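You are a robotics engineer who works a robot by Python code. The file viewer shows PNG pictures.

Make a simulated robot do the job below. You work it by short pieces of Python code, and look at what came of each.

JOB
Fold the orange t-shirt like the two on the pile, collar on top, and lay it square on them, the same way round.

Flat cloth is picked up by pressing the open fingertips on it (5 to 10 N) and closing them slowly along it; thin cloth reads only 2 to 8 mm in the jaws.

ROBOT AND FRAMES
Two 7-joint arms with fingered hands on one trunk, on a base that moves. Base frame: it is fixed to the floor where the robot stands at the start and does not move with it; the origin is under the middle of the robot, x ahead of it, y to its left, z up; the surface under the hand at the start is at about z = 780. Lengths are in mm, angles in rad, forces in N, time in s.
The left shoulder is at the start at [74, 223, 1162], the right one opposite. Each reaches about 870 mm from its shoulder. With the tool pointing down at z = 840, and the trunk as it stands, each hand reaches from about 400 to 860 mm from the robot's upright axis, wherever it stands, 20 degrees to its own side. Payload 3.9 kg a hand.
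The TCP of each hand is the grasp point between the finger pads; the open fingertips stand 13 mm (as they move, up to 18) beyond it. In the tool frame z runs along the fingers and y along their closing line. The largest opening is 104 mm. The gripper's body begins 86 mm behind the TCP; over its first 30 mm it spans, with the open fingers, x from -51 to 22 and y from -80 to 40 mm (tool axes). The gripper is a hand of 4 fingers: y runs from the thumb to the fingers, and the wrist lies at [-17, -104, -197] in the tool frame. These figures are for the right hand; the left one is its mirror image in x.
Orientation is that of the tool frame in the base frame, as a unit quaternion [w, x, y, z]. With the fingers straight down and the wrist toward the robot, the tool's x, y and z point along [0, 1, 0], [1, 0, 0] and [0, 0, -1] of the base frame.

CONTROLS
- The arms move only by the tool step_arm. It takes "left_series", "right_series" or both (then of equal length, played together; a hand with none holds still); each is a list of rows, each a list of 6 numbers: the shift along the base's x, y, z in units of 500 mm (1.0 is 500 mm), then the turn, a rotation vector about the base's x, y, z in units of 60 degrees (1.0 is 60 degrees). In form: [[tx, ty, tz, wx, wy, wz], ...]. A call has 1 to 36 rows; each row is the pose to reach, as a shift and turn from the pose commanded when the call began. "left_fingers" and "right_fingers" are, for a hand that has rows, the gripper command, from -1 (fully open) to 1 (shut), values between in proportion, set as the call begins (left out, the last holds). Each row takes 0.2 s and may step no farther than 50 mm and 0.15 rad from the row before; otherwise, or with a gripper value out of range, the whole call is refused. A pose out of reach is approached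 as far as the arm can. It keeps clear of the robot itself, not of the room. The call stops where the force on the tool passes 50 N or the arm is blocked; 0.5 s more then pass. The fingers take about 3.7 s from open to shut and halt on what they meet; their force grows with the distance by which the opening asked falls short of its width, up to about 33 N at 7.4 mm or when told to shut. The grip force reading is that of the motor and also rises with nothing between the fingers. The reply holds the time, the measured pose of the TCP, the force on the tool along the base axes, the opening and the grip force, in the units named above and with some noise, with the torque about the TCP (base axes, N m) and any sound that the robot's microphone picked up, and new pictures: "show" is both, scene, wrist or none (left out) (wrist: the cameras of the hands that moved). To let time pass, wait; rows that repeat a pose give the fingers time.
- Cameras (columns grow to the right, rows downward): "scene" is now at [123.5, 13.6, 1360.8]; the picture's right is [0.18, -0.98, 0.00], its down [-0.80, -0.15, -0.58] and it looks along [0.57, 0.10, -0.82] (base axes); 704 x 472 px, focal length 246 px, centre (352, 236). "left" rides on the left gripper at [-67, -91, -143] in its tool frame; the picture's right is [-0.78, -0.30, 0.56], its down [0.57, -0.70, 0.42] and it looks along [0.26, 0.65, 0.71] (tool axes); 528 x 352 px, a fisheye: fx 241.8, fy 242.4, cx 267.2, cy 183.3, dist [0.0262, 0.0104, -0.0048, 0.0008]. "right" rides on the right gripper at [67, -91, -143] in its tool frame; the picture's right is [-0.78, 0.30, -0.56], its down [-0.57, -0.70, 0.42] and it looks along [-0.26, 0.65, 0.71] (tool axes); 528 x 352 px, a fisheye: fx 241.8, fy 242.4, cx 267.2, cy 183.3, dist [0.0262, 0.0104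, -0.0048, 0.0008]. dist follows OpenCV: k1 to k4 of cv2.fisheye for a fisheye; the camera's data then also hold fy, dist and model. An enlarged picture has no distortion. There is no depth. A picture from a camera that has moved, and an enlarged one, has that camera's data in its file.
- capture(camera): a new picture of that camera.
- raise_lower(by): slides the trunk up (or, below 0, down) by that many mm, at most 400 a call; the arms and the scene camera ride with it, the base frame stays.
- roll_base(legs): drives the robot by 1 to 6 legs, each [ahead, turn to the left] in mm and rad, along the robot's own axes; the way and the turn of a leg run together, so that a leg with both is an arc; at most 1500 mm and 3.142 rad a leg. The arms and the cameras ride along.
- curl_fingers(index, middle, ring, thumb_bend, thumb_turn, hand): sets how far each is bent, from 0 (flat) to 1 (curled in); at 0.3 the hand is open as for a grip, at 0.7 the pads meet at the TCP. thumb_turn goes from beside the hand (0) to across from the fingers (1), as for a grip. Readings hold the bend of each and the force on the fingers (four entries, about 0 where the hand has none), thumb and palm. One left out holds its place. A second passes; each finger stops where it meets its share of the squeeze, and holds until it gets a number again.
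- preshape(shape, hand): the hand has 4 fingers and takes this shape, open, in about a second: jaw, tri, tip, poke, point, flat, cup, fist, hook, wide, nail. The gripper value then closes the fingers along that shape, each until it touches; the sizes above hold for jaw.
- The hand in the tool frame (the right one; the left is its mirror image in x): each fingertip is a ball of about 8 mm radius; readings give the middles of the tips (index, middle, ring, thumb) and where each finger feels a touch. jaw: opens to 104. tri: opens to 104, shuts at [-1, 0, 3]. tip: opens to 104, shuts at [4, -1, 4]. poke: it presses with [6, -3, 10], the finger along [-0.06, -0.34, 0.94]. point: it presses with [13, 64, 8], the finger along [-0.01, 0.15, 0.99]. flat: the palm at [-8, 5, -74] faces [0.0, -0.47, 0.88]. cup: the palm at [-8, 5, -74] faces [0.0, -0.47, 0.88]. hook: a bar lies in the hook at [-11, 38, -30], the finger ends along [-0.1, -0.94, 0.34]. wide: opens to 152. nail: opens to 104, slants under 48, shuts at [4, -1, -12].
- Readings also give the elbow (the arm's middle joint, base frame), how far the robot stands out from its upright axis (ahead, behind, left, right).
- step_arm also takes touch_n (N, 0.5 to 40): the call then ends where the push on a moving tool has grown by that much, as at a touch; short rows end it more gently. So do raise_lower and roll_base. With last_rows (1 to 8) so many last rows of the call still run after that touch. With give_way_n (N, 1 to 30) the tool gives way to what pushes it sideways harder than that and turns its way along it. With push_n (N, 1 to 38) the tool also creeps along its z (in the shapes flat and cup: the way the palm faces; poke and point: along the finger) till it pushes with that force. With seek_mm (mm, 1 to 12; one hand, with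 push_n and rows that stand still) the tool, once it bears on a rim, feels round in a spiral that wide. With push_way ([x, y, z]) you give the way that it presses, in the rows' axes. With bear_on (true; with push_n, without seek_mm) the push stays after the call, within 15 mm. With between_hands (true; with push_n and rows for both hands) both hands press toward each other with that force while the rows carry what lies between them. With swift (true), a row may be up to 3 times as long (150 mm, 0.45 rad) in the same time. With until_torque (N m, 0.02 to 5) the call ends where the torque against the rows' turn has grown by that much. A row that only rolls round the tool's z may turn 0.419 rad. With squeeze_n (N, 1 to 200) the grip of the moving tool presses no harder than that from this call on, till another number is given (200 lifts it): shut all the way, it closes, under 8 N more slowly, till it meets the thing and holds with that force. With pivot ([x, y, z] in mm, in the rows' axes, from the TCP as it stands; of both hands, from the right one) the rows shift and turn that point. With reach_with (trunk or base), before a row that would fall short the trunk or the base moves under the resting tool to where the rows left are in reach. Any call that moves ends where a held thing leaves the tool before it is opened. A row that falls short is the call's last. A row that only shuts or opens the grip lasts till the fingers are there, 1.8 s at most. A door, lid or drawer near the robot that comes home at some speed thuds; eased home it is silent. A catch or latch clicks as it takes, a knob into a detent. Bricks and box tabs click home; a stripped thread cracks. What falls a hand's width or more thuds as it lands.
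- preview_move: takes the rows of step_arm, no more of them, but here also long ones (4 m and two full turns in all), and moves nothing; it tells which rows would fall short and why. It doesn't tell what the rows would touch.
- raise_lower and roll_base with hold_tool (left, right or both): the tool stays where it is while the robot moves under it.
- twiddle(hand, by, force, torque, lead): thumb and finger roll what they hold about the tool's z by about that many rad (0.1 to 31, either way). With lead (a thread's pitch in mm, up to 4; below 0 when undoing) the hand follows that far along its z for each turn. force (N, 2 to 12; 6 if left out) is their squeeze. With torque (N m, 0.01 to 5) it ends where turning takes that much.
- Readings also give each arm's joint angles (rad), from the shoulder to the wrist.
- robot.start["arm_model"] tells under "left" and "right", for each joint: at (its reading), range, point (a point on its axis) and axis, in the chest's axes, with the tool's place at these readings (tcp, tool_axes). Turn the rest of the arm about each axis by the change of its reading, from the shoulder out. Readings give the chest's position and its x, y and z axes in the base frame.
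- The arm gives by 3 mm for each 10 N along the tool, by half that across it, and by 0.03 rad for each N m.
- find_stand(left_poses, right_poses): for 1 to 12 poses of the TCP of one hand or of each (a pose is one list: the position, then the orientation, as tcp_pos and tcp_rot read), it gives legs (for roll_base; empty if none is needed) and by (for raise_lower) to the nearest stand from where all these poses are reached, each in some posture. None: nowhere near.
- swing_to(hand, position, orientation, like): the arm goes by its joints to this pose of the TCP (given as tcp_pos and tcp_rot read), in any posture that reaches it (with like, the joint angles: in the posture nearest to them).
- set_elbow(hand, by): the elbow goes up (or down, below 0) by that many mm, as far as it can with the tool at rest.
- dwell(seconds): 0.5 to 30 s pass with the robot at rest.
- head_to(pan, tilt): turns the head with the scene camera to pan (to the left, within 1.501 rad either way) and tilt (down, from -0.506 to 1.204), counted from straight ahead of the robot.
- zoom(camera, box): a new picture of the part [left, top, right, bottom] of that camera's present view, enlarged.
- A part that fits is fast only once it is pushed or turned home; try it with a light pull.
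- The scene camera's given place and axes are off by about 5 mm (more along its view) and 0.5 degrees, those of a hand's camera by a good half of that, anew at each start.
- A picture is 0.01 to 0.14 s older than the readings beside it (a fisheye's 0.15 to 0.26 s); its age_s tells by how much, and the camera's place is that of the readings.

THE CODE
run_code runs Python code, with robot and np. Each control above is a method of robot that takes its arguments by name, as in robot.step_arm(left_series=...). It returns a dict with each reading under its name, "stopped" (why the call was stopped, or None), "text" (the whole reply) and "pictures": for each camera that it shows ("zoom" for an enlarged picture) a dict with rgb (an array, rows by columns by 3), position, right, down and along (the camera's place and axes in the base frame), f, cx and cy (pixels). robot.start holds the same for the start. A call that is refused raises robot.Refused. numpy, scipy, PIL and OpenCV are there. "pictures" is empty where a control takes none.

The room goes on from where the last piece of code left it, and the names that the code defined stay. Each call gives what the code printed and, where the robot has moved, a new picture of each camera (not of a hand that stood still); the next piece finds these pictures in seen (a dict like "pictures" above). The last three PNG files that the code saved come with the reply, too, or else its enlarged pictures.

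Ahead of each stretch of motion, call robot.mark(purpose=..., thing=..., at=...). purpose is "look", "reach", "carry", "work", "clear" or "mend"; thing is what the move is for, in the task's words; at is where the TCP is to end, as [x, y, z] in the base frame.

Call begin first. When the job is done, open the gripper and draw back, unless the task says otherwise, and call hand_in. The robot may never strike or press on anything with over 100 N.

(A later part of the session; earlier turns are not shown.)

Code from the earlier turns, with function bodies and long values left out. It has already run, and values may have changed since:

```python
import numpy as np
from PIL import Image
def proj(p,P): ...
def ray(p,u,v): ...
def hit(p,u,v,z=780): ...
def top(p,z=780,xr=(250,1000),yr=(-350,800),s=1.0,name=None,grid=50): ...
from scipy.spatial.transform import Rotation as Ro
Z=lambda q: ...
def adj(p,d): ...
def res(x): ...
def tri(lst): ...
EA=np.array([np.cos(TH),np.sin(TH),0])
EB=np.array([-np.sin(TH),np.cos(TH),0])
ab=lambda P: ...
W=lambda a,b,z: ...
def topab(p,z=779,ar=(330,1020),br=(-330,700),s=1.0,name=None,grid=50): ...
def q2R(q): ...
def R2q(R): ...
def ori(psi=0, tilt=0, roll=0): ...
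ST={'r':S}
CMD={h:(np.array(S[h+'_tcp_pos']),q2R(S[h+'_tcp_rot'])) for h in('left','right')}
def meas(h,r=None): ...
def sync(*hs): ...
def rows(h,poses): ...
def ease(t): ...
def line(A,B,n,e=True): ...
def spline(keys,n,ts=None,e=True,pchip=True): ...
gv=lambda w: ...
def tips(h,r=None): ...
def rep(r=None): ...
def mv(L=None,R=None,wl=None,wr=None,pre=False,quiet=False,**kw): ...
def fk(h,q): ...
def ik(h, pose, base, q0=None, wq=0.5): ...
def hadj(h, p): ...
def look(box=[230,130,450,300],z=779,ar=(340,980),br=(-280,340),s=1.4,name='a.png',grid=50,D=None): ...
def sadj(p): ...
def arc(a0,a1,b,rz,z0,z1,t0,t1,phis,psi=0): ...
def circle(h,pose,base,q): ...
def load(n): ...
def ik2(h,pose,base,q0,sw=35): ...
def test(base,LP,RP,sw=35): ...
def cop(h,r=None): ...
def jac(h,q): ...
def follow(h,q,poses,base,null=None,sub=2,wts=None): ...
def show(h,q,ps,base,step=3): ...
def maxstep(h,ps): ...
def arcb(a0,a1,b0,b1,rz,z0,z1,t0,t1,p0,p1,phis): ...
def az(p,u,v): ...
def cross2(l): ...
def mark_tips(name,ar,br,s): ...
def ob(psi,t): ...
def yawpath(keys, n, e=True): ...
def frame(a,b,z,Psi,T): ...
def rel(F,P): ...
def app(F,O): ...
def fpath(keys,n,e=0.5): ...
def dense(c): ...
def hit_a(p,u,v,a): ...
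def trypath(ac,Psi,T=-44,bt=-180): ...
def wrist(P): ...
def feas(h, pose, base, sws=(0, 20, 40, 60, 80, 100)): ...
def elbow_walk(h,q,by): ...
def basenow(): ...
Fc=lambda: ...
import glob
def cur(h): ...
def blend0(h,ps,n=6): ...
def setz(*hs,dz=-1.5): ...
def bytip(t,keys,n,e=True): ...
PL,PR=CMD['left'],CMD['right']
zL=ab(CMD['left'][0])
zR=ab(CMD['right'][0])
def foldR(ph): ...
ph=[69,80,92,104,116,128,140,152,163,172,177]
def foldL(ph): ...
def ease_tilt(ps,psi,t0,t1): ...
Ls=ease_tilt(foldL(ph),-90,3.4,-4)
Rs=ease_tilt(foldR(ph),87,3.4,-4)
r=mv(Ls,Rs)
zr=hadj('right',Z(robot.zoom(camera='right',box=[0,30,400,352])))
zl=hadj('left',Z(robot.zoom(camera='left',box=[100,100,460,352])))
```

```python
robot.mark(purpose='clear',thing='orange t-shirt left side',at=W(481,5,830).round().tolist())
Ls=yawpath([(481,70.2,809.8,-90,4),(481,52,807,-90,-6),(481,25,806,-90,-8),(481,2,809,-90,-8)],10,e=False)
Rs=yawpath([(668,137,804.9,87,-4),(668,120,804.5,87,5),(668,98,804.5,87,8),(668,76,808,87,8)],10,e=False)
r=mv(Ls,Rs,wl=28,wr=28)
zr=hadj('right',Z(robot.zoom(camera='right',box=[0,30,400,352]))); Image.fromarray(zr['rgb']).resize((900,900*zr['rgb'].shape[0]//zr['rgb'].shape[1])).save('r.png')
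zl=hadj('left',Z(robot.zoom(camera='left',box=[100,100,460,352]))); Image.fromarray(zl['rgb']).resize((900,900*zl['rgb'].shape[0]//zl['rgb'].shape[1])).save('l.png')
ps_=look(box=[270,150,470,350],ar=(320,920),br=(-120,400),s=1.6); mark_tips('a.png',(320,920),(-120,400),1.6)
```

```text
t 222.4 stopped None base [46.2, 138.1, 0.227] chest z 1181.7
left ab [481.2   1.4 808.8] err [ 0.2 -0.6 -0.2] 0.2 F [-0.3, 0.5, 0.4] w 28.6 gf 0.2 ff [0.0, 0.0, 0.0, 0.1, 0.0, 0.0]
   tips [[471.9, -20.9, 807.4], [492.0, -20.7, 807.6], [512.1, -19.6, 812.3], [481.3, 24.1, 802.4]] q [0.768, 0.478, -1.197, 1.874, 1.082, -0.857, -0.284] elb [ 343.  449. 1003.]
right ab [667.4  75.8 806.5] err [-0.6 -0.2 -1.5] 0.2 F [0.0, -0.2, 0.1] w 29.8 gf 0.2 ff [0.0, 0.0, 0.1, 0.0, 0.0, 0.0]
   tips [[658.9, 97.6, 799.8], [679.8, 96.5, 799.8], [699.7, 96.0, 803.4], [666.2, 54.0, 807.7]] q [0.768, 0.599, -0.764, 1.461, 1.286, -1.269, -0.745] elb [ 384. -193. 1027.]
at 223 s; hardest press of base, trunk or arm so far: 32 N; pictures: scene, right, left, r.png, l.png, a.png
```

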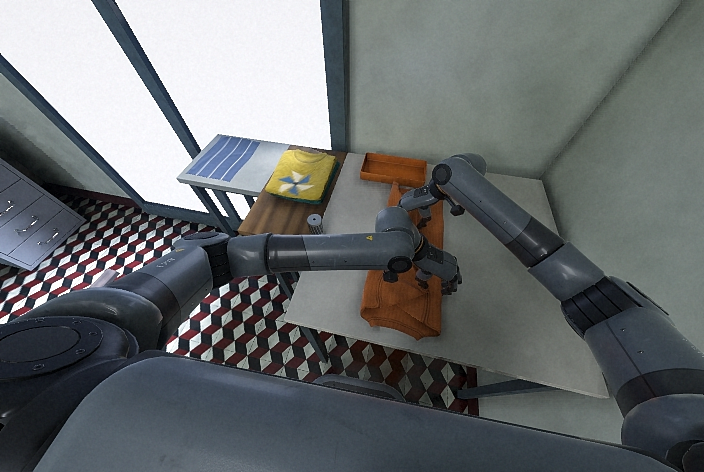

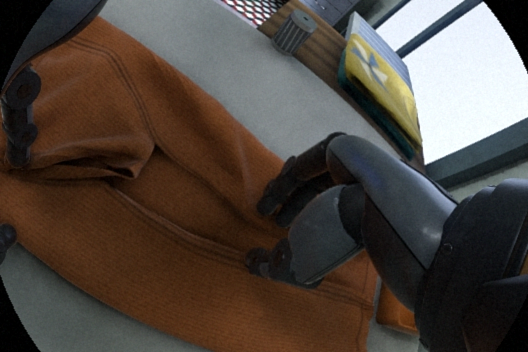

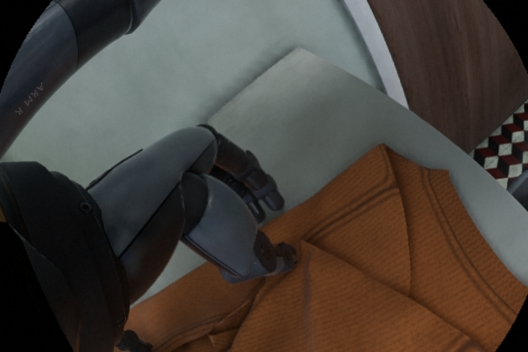

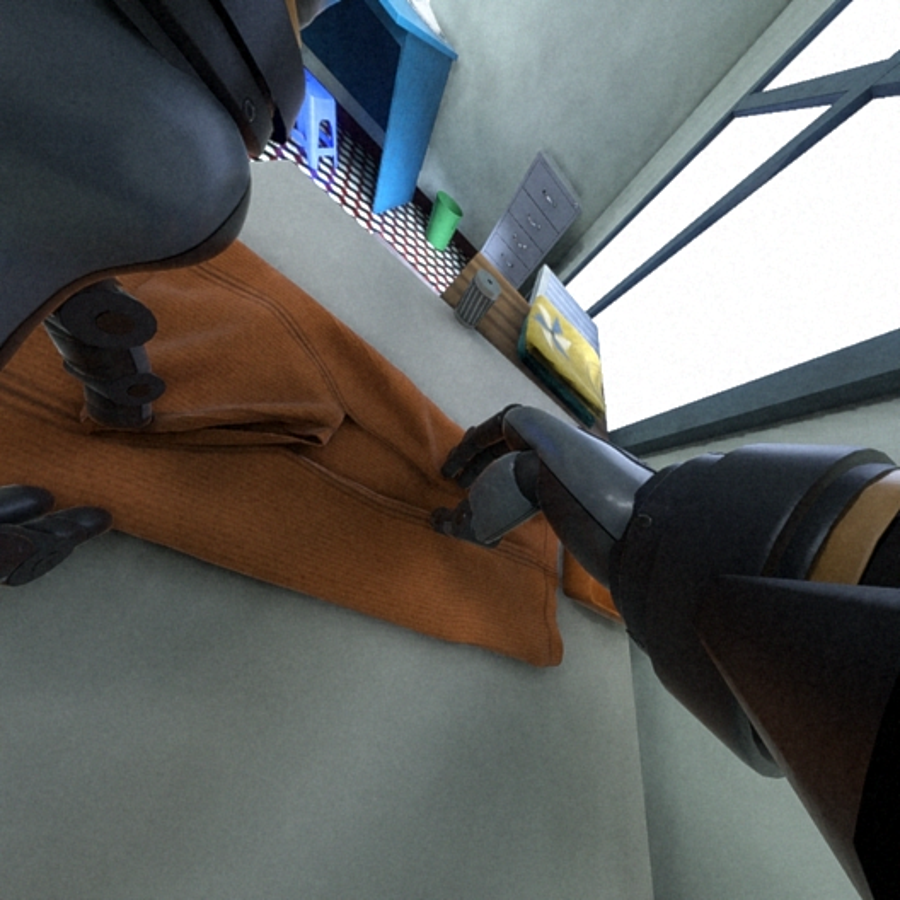

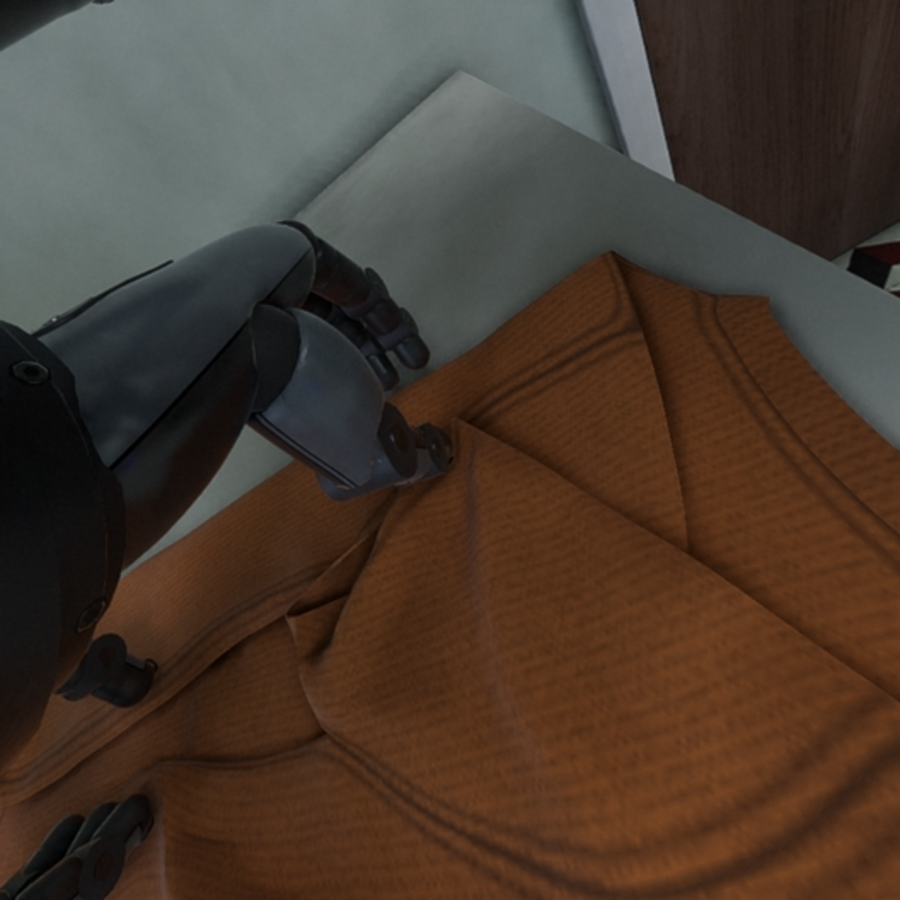

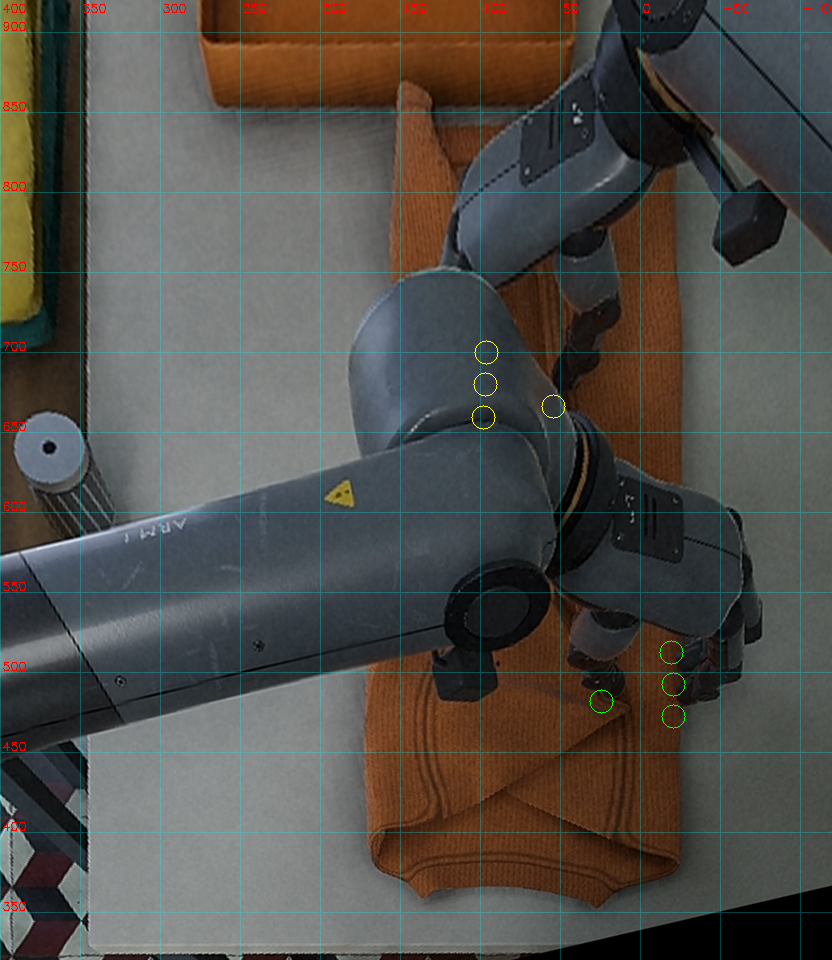

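```python
import json
hist=[]
for f in sorted(glob.glob('pics/*_scene.json')):
    d=json.load(open(f)); p=ab(np.array(d['position'])); 
    if not hist or np.linalg.norm(p[:2]-hist[-1][1][:2])>15: hist.append((f,p))
for f,p in hist: print(f,np.round(p))
print(ST['r'].keys()); print({k:v for k,v in ST['r'].items() if 'stand' in k})
qL=ST['r']['left_joint angles']; qR=ST['r']['right_joint angles']; B=basenow()
L1=yawpath([(481,2,809,-90,-8),(495,15,850,-84,-8),(640,130,880,-48,-8),(770,160,860,-18,-5)],20)
R1=yawpath([(668,76,808,87,8),(675,68,845,78,5),(730,20,870,42,-2),(770,-10,860,17,-5)],20)
q1=show('left',qL,L1,B,5); q2=show('right',qR,R1,B,5)
```

```text
pics/000_scene.json [ 124.   -7. 1361.]
pics/057_scene.json [ 107.   63. 1360.]
pics/060_scene.json [ 243.  153. 1360.]
pics/203_scene.json [ -60.  134. 1491.]
pics/213_scene.json [  63.  142. 1381.]
pics/236_scene.json [ 190.  149. 1381.]
dict_keys(['stopped', 'text', 'clock', 'left_tcp_pos', 'left_tcp_rot', 'left_contact_force', 'left_ft_torque', 'left_grip_width', 'left_gripper_force', 'left_shape', 'left_bend', 'left_finger forces', 'left_fingertips', 'left_joint angles', 'left_elbow', 'right_tcp_pos', 'right_tcp_rot', 'right_contact_force', 'right_ft_torque', 'right_grip_width', 'right_gripper_force', 'right_shape', 'right_bend', 'right_finger forces', 'right_fingertips', 'right_joint angles', 'right_elbow', "left joints allow a turn about the tool's z of", "right joints allow a turn about the tool's z of", 'trunk travel left (down, up)', 'robot x, y, heading', 'stands out', 'chest position', 'chest axes', 'head pan, tilt', 'hardest press of base, trunk or arm so far', 'stops so far', 'pictures'])
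{'stands out': [650.0, 240.0, 370.0, 420.0]}
  l 0 [484.   5. 822.] [ 0.77  0.5  -1.18  1.91  1.06 -0.88 -0.24] elb [ 344.  453. 1006.] wr [ 497.  136. 1002.] 0.0
  l 5 [529.  48. 866.] [ 0.74  0.6  -1.06  2.    0.94 -0.93  0.01] elb [ 335.  482. 1014.] wr [ 509.  178. 1046.] 0.0
  l 10 [626. 124. 880.] [ 0.71  0.65 -0.93  1.9   0.79 -0.94  0.25] elb [ 327.  499. 1018.] wr [ 558.  237. 1060.] 0.0
  l 15 [718. 154. 872.] [ 0.79  0.5  -0.9   1.59  0.58 -0.99  0.51] elb [ 352.  457. 1017.] wr [ 617.  231. 1056.] 0.0
  l 19 [770. 160. 860.] [ 0.89  0.37 -0.9   1.32  0.49 -0.99  0.65] elb [ 375.  415. 1027.] wr [ 660.  213. 1047.] 0.0
  min elbow b 415 max err 0.0 min j2 0.37 min j6 -1.0
  r 0 [669.  75. 815.] [ 0.77  0.61 -0.75  1.48  1.28 -1.27 -0.72] elb [ 384. -196. 1028.] wr [ 680.   -4. 1024.] 0.0
  r 5 [680.  63. 852.] [ 0.72  0.68 -0.67  1.59  1.24 -1.23 -0.5 ] elb [ 373. -217. 1029.] wr [ 670.  -30. 1055.] 0.0
  r 10 [716.  32. 868.] [ 0.64  0.71 -0.6   1.64  1.04 -1.11 -0.14] elb [ 356. -232. 1022.] wr [ 661.  -62. 1064.] 0.0
  r 15 [751.   4. 867.] [ 0.6   0.67 -0.58  1.62  0.73 -1.05  0.25] elb [ 347. -227. 1008.] wr [ 656.  -67. 1057.] 0.0
  r 19 [770. -10. 860.] [ 0.59  0.62 -0.58  1.56  0.53 -1.04  0.46] elb [ 348. -214.  999.] wr [ 659.  -61. 1047.] 0.0
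  min elbow b -233 max err 0.0 min j2 0.61 min j6 -1.27
at 223 s; hardest press of base, trunk or arm so far: 32 N; pictures: none, as the robot has not moved
```

```python
robot.mark(purpose='reach',thing='orange t-shirt hem',at=W(770,160,860).round().tolist())
print(maxstep('left',L1),maxstep('right',R1))
r=mv(L1,R1,wl=44,wr=44)
zr=hadj('right',Z(robot.zoom(camera='right',box=[0,60,400,352])))
zl=hadj('left',Z(robot.zoom(camera='left',box=[130,60,528,352])))
topab(zr,z=787,ar=(660,900),br=(-70,220),s=3.3,name='r.png',grid=20)
topab(zl,z=787,ar=(660,900),br=(-70,220),s=3.3,name='l.png',grid=20)
ps_=look(box=[290,150,480,350],z=785,ar=(320,920),br=(-150,350),s=1.6); mark_tips('a.png',(320,920),(-150,350),1.6)
```

```text
(np.float64(26.3), 0.083) (np.float64(10.9), 0.086)
t 227.4 stopped None base [46.2, 138.1, 0.227] chest z 1180.8
left ab [770.6 159.6 860. ] err [ 0.6 -0.4  0. ] 0.2 F [-0.7, 0.3, 0.4] w 43.2 gf 0.2 ff [0.0, 0.1, 0.1, 0.0, 0.0, 0.1]
   tips [[796.8, 142.4, 859.1], [801.6, 161.1, 859.2], [807.8, 181.2, 862.2], [741.7, 169.2, 854.1]] q [0.888, 0.372, -0.902, 1.316, 0.494, -0.995, 0.649] elb [ 375.  415. 1026.]
right ab [770.  -10.4 858.7] err [ 0.  -0.4 -1.3] 0.5 F [-0.2, -0.3, 0.3] w 43.7 gf 0.0 ff [0.1, 0.0, 0.0, 0.0, 0.1, 0.1]
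   tips [[794.4, 7.0, 856.3], [802.6, -12.2, 856.9], [808.1, -32.3, 861.1], [741.9, -19.5, 854.2]] q [0.597, 0.63, -0.59, 1.555, 0.553, -1.042, 0.459] elb [ 349. -216. 1000.]
at 227 s; hardest press of base, trunk or arm so far: 32 N; pictures: scene, right, left, r.png, l.png, a.png
```

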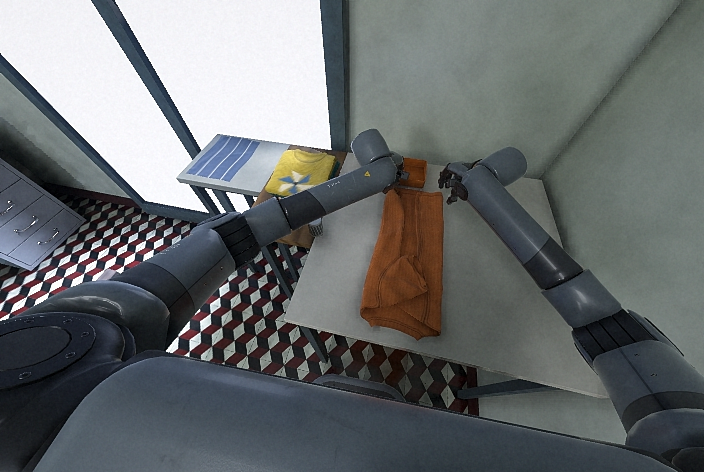

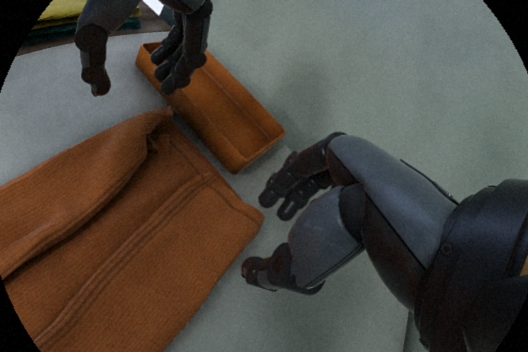

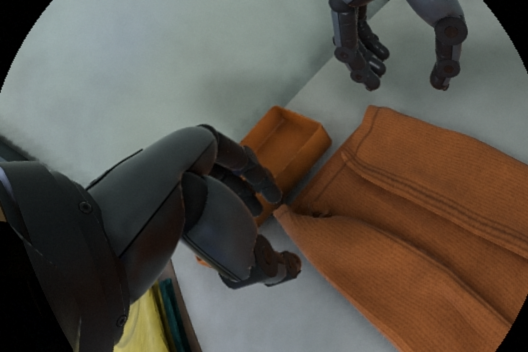

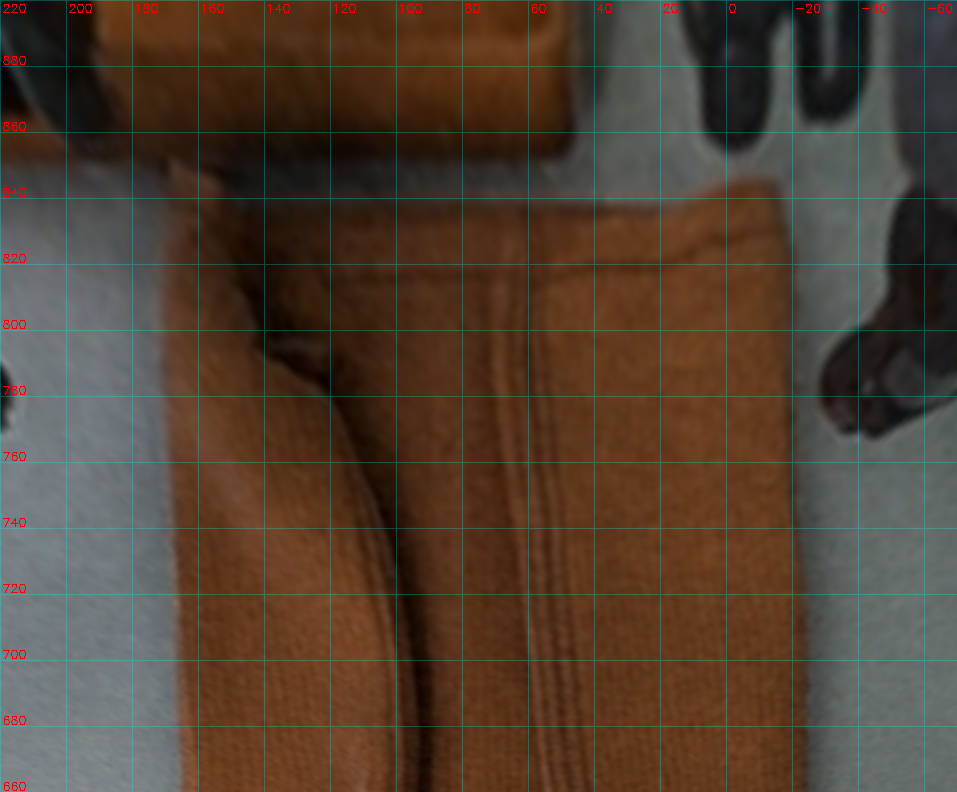

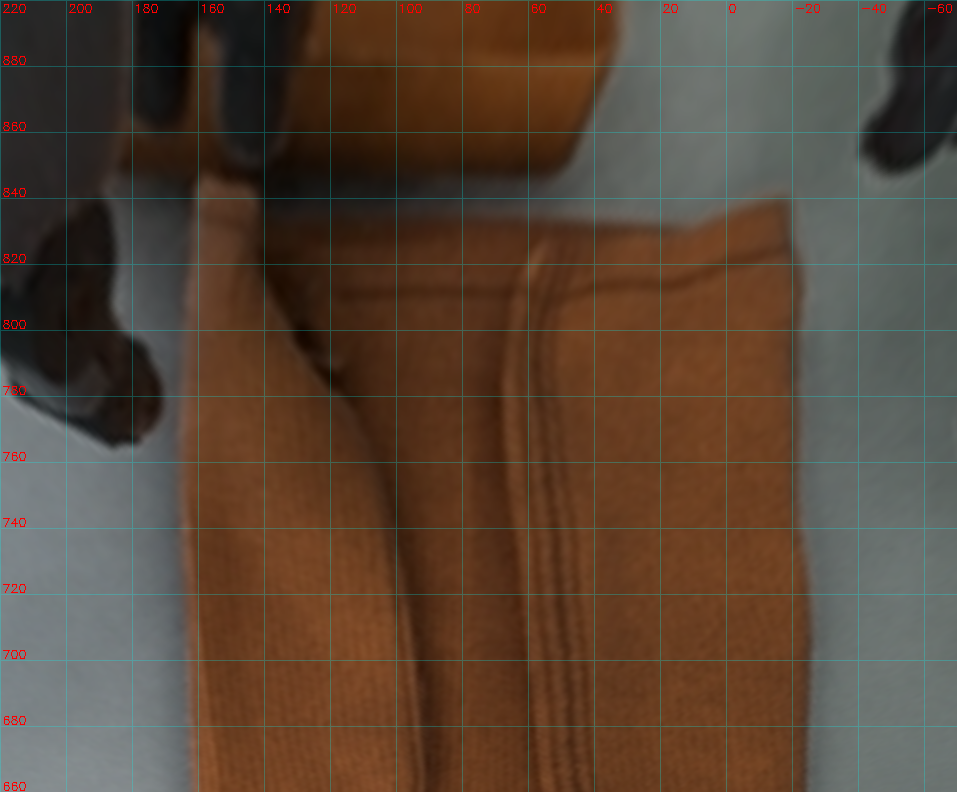

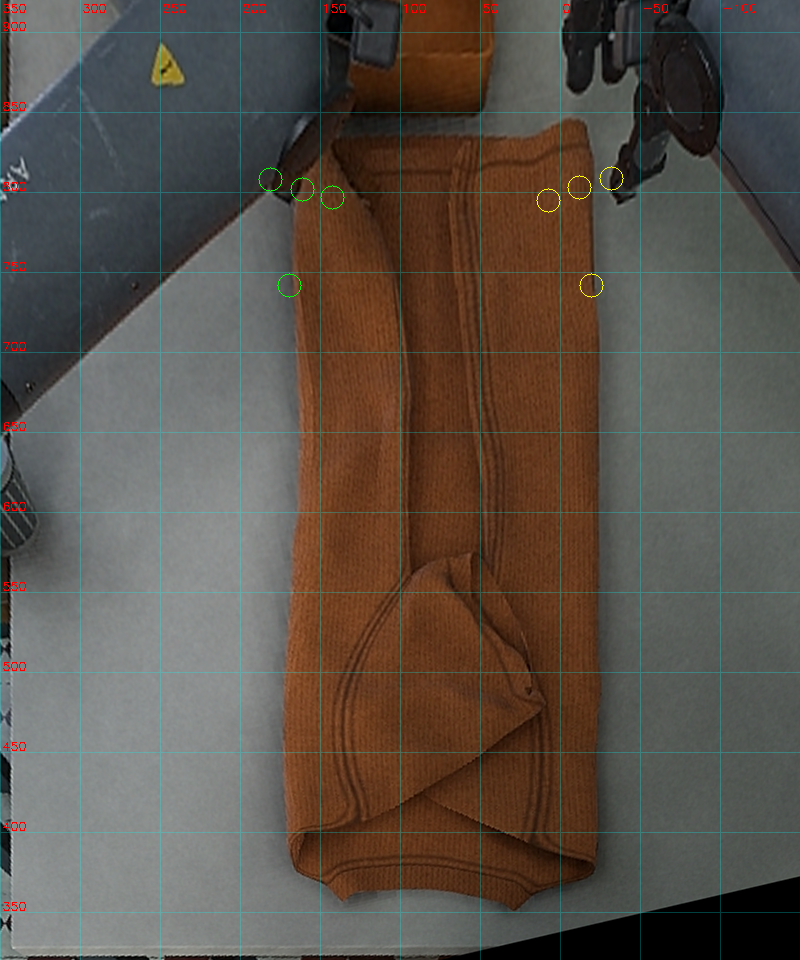

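```python
zr=hadj('right',Z(robot.zoom(camera='right',box=[100,90,200,180]))); Image.fromarray(zr['rgb']).resize((1000,1000*zr['rgb'].shape[0]//zr['rgb'].shape[1])).save('r.png')
zl=hadj('left',Z(robot.zoom(camera='left',box=[265,170,385,270]))); Image.fromarray(zl['rgb']).resize((1000,1000*zl['rgb'].shape[0]//zl['rgb'].shape[1])).save('l.png')
zs=sadj(Z(robot.zoom(camera='scene',box=[370,175,450,245]))); Image.fromarray(zs['rgb']).resize((1000,1000*zs['rgb'].shape[0]//zs['rgb'].shape[1])).save('s.png')
print(zr['rgb'].shape,zl['rgb'].shape,zs['rgb'].shape)
```

```text
(528, 528, 3) (528, 528, 3) (472, 704, 3)
at 227 s; hardest press of base, trunk or arm so far: 32 N; pictures: r.png, l.png, s.png
```

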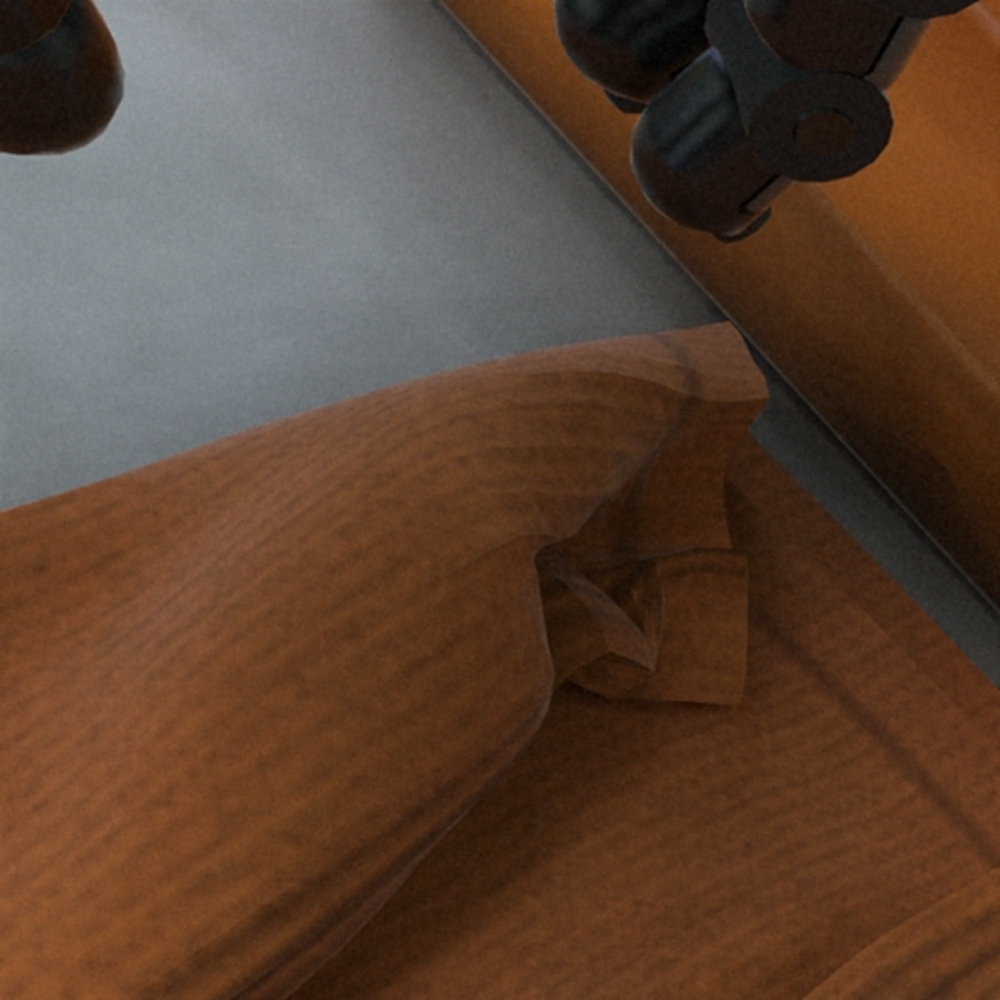

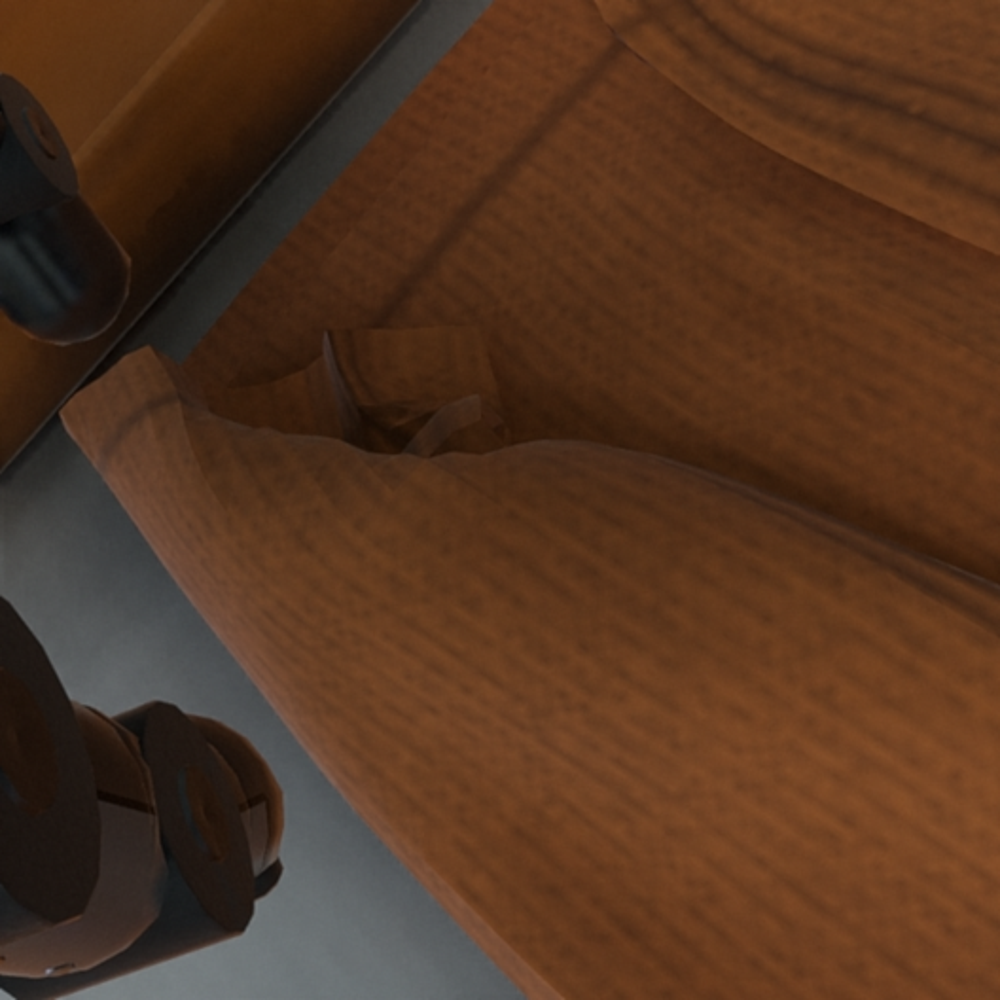

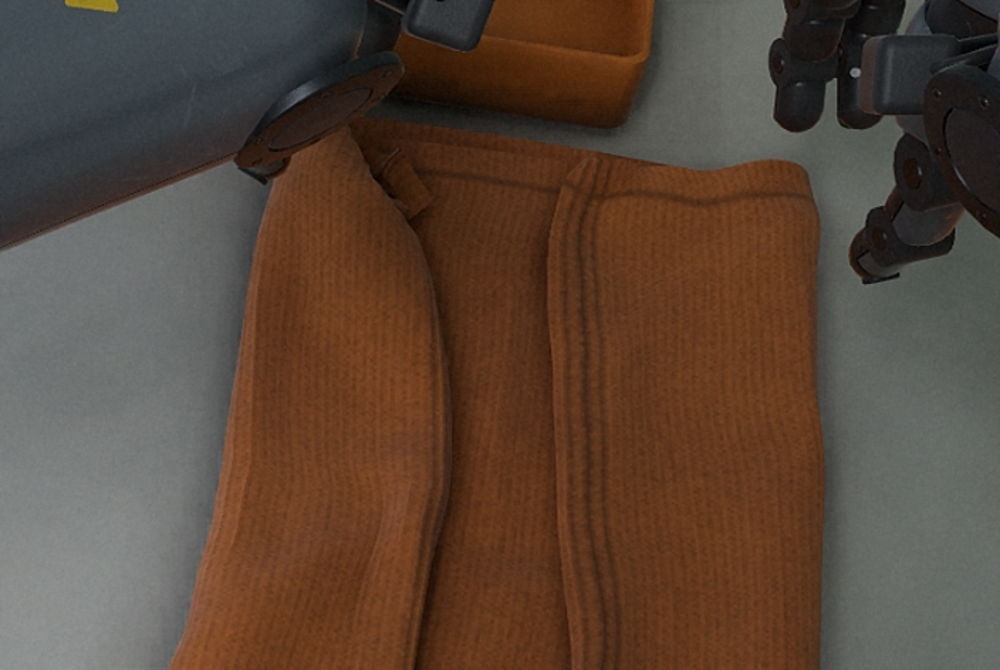

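```python
k=528/1000
for n,(ur,vr),(ul,vl) in [('kink',(540,555),(430,455)),('sq1',(745,555),(328,332)),('sq2',(742,705),(485,327)),('crest end',(765,400),(150,347)),('crest end2',(730,325),(62,412)),('seam tip',(655,668),(478,398))]:
    t=tri([(zr,ur*k,vr*k),(zl,ul*k,vl*k)]); 
    P=t[0] if isinstance(t,tuple) else t
    print(n,np.round(ab(P),1), t[1] if isinstance(t,tuple) else '')
```

```text
kink [774.7 126.5 812.8] [1.5, 1.5]
sq1 [806.8 122.8 801.8] [1.2, 1.2]
sq2 [797.4 108.3 790. ] [1.8, 1.8]
crest end [824.  140.7 807.5] [1.1, 1.1]
crest end2 [833.3 157.  802.5] [1.2, 1.2]
seam tip [788.6 116.6 793.4] [1.9, 1.9]
at 227 s; hardest press of base, trunk or arm so far: 32 N; pictures: none, as the robot has not moved
```

```python
robot.mark(purpose='mend',thing='orange t-shirt hem corner',at=W(796,113,800).round().tolist())
Ls=yawpath([(770,160,860,-18,-5),(775,255,862,-25,-5),(776,262,862,-26,-5)],14)
Rs=yawpath([(770,-10,860,17,-5),(783,60,850,19,-4),(795,110,826,20,-3),(796,113,801,20,-2)],14)
r=mv(Ls,Rs,wr=28)
zr=hadj('right',Z(robot.zoom(camera='right',box=[180,150,330,300]))); Image.fromarray(zr['rgb']).resize((900,900*zr['rgb'].shape[0]//zr['rgb'].shape[1])).save('r.png')
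zl=hadj('left',Z(robot.zoom(camera='left',box=[300,100,450,250]))); Image.fromarray(zl['rgb']).resize((900,900*zl['rgb'].shape[0]//zl['rgb'].shape[1])).save('l.png')
```

```text
t 230.7 stopped None base [46.2, 138.1, 0.227] chest z 1180.9
left ab [776.8 261.9 861.6] err [ 0.8 -0.1 -0.4] 0.3 F [-0.4, 0.0, 0.6] w 43.2 gf 0.2 ff [0.0, 0.0, 0.0, 0.1, 0.0, 0.1]
   tips [[800.5, 241.3, 860.8], [807.8, 259.2, 860.8], [816.6, 278.2, 863.9], [749.5, 275.2, 855.7]] q [0.836, 0.602, -0.831, 1.391, 0.794, -0.894, 0.309] elb [ 357.  481. 1040.]
right ab [795.6 113.4 798.9] err [-0.4  0.4 -2.1] 0.1 F [-0.1, 0.1, 0.6] w 27.4 gf 0.1 ff [0.0, 0.0, 0.0, 0.0, 0.0, 0.0]
   tips [[813.2, 129.6, 796.0], [819.7, 110.6, 796.1], [827.2, 91.8, 799.7], [774.3, 105.7, 795.3]] q [0.805, 0.311, -0.756, 1.112, 0.459, -0.923, 0.501] elb [ 392. -112. 1005.]
at 231 s; hardest press of base, trunk or arm so far: 32 N; pictures: scene, right, left, r.png, l.png
```

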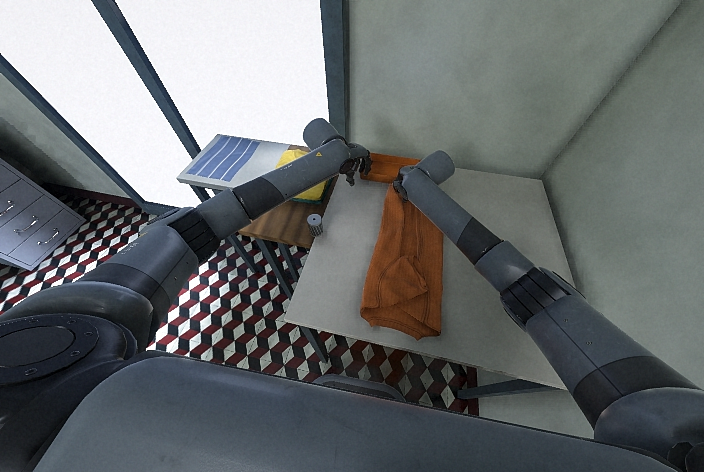

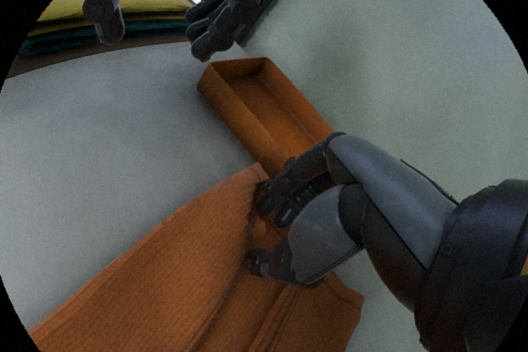

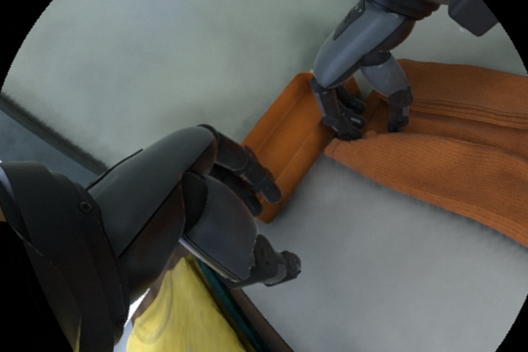

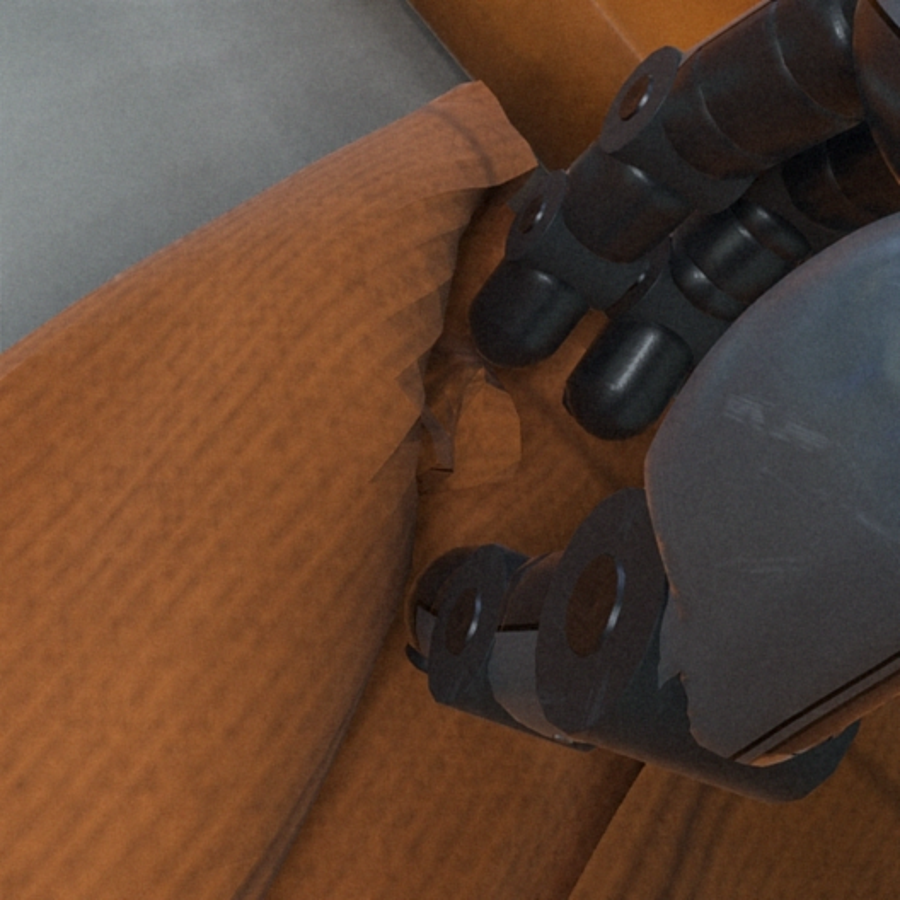

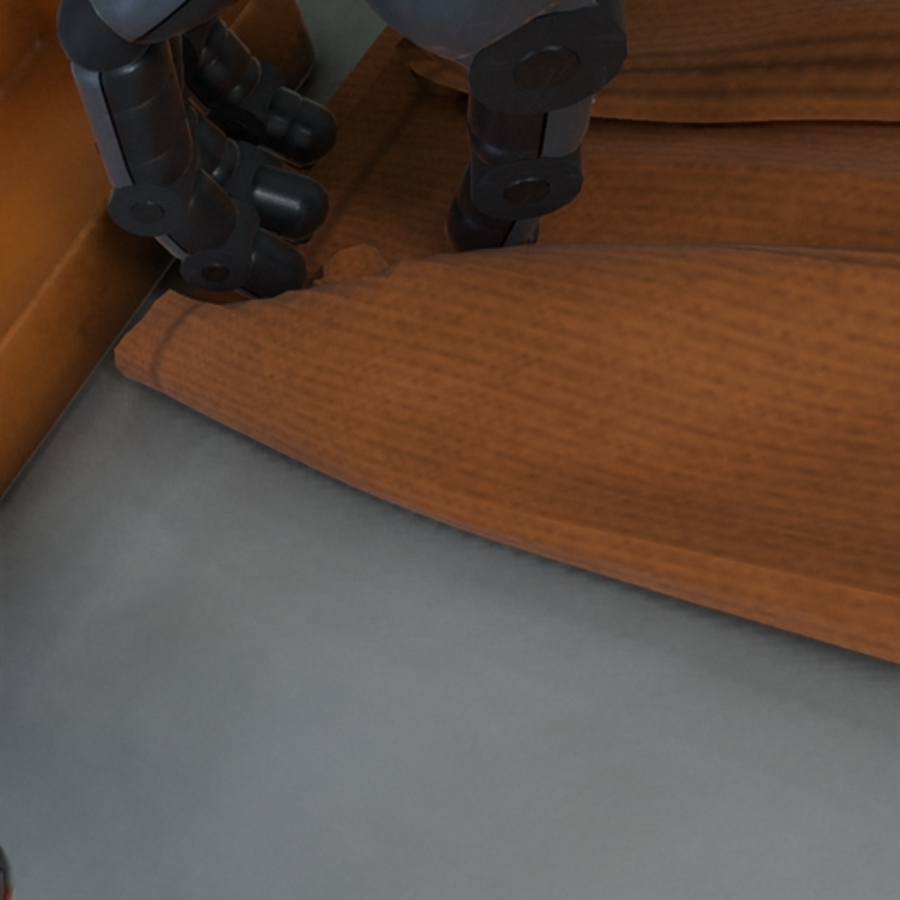

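```python
P=(W(795,117,799.5),ori(20,-2))
r=mv(None,[P]*6,wr=0)
Rs=yawpath([(795,117,799.5,20,-2),(798,112,815,20,-8),(809,101,822,20,-16)],6)
r=mv(None,Rs)
zr=hadj('right',Z(robot.zoom(camera='right',box=[180,150,330,300]))); Image.fromarray(zr['rgb']).resize((900,900*zr['rgb'].shape[0]//zr['rgb'].shape[1])).save('r.png')
zl=hadj('left',Z(robot.zoom(camera='left',box=[300,80,450,230]))); Image.fromarray(zl['rgb']).resize((900,900*zl['rgb'].shape[0]//zl['rgb'].shape[1])).save('l.png')
```

```text
t 232.4 stopped None base [46.2, 138.1, 0.227] chest z 1180.9
left ab [776.8 261.8 861.7] err [ 0.8 -0.2 -0.3] 0.3 F [-0.4, 0.3, 0.4] w 43.2 gf 0.0 ff [0.0, 0.0, 0.0, 0.2, 0.0, 0.0]
   tips [[800.5, 241.2, 860.9], [807.8, 259.1, 860.9], [816.6, 278.1, 864.0], [749.5, 275.1, 855.8]] q [0.838, 0.602, -0.831, 1.391, 0.794, -0.894, 0.309] elb [ 357.  481. 1040.]
right ab [794.9 117.  797. ] err [-0.1 -0.  -2.5] 0.1 F [0.0, -0.7, 0.5] w 0.0 gf 15.8 ff [0.0, 0.0, 0.0, 0.0, 0.0, 0.0]
   tips [[794.1, 125.1, 793.0], [801.0, 107.6, 792.3], [805.6, 89.6, 795.5], [788.6, 113.2, 793.2]] q [0.806, 0.3, -0.759, 1.101, 0.452, -0.92, 0.508] elb [ 392. -109. 1005.]
t 234.2 stopped None base [46.2, 138.1, 0.227] chest z 1181.9
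left ab [776.8 261.7 861.7] err [ 0.8 -0.3 -0.3] 0.3 F [-0.4, 0.2, 0.5] w 43.2 gf 0.1 ff [0.0, 0.0, 0.0, 0.0, 0.0, 0.0]
   tips [[800.5, 241.1, 860.9], [807.8, 259.0, 860.9], [816.6, 278.0, 864.0], [749.5, 275.0, 855.8]] q [0.836, 0.6, -0.833, 1.389, 0.792, -0.892, 0.309] elb [ 356.  480. 1041.]
right ab [808.2 101.  819.7] err [-0.8 -0.  -2.3] 0.2 F [-0.1, -0.3, 0.2] w 0.0 gf 2.9 ff [0.1, 0.0, 0.0, 0.0, 0.1, 0.0]
   tips [[811.4, 109.2, 816.7], [816.9, 91.9, 816.6], [822.5, 73.8, 820.4], [804.5, 98.9, 815.5]] q [0.675, 0.379, -0.733, 1.251, 0.244, -0.716, 0.618] elb [ 367. -142.  984.]
at 235 s; hardest press of base, trunk or arm so far: 32 N; pictures: scene, right, r.png, l.png
```

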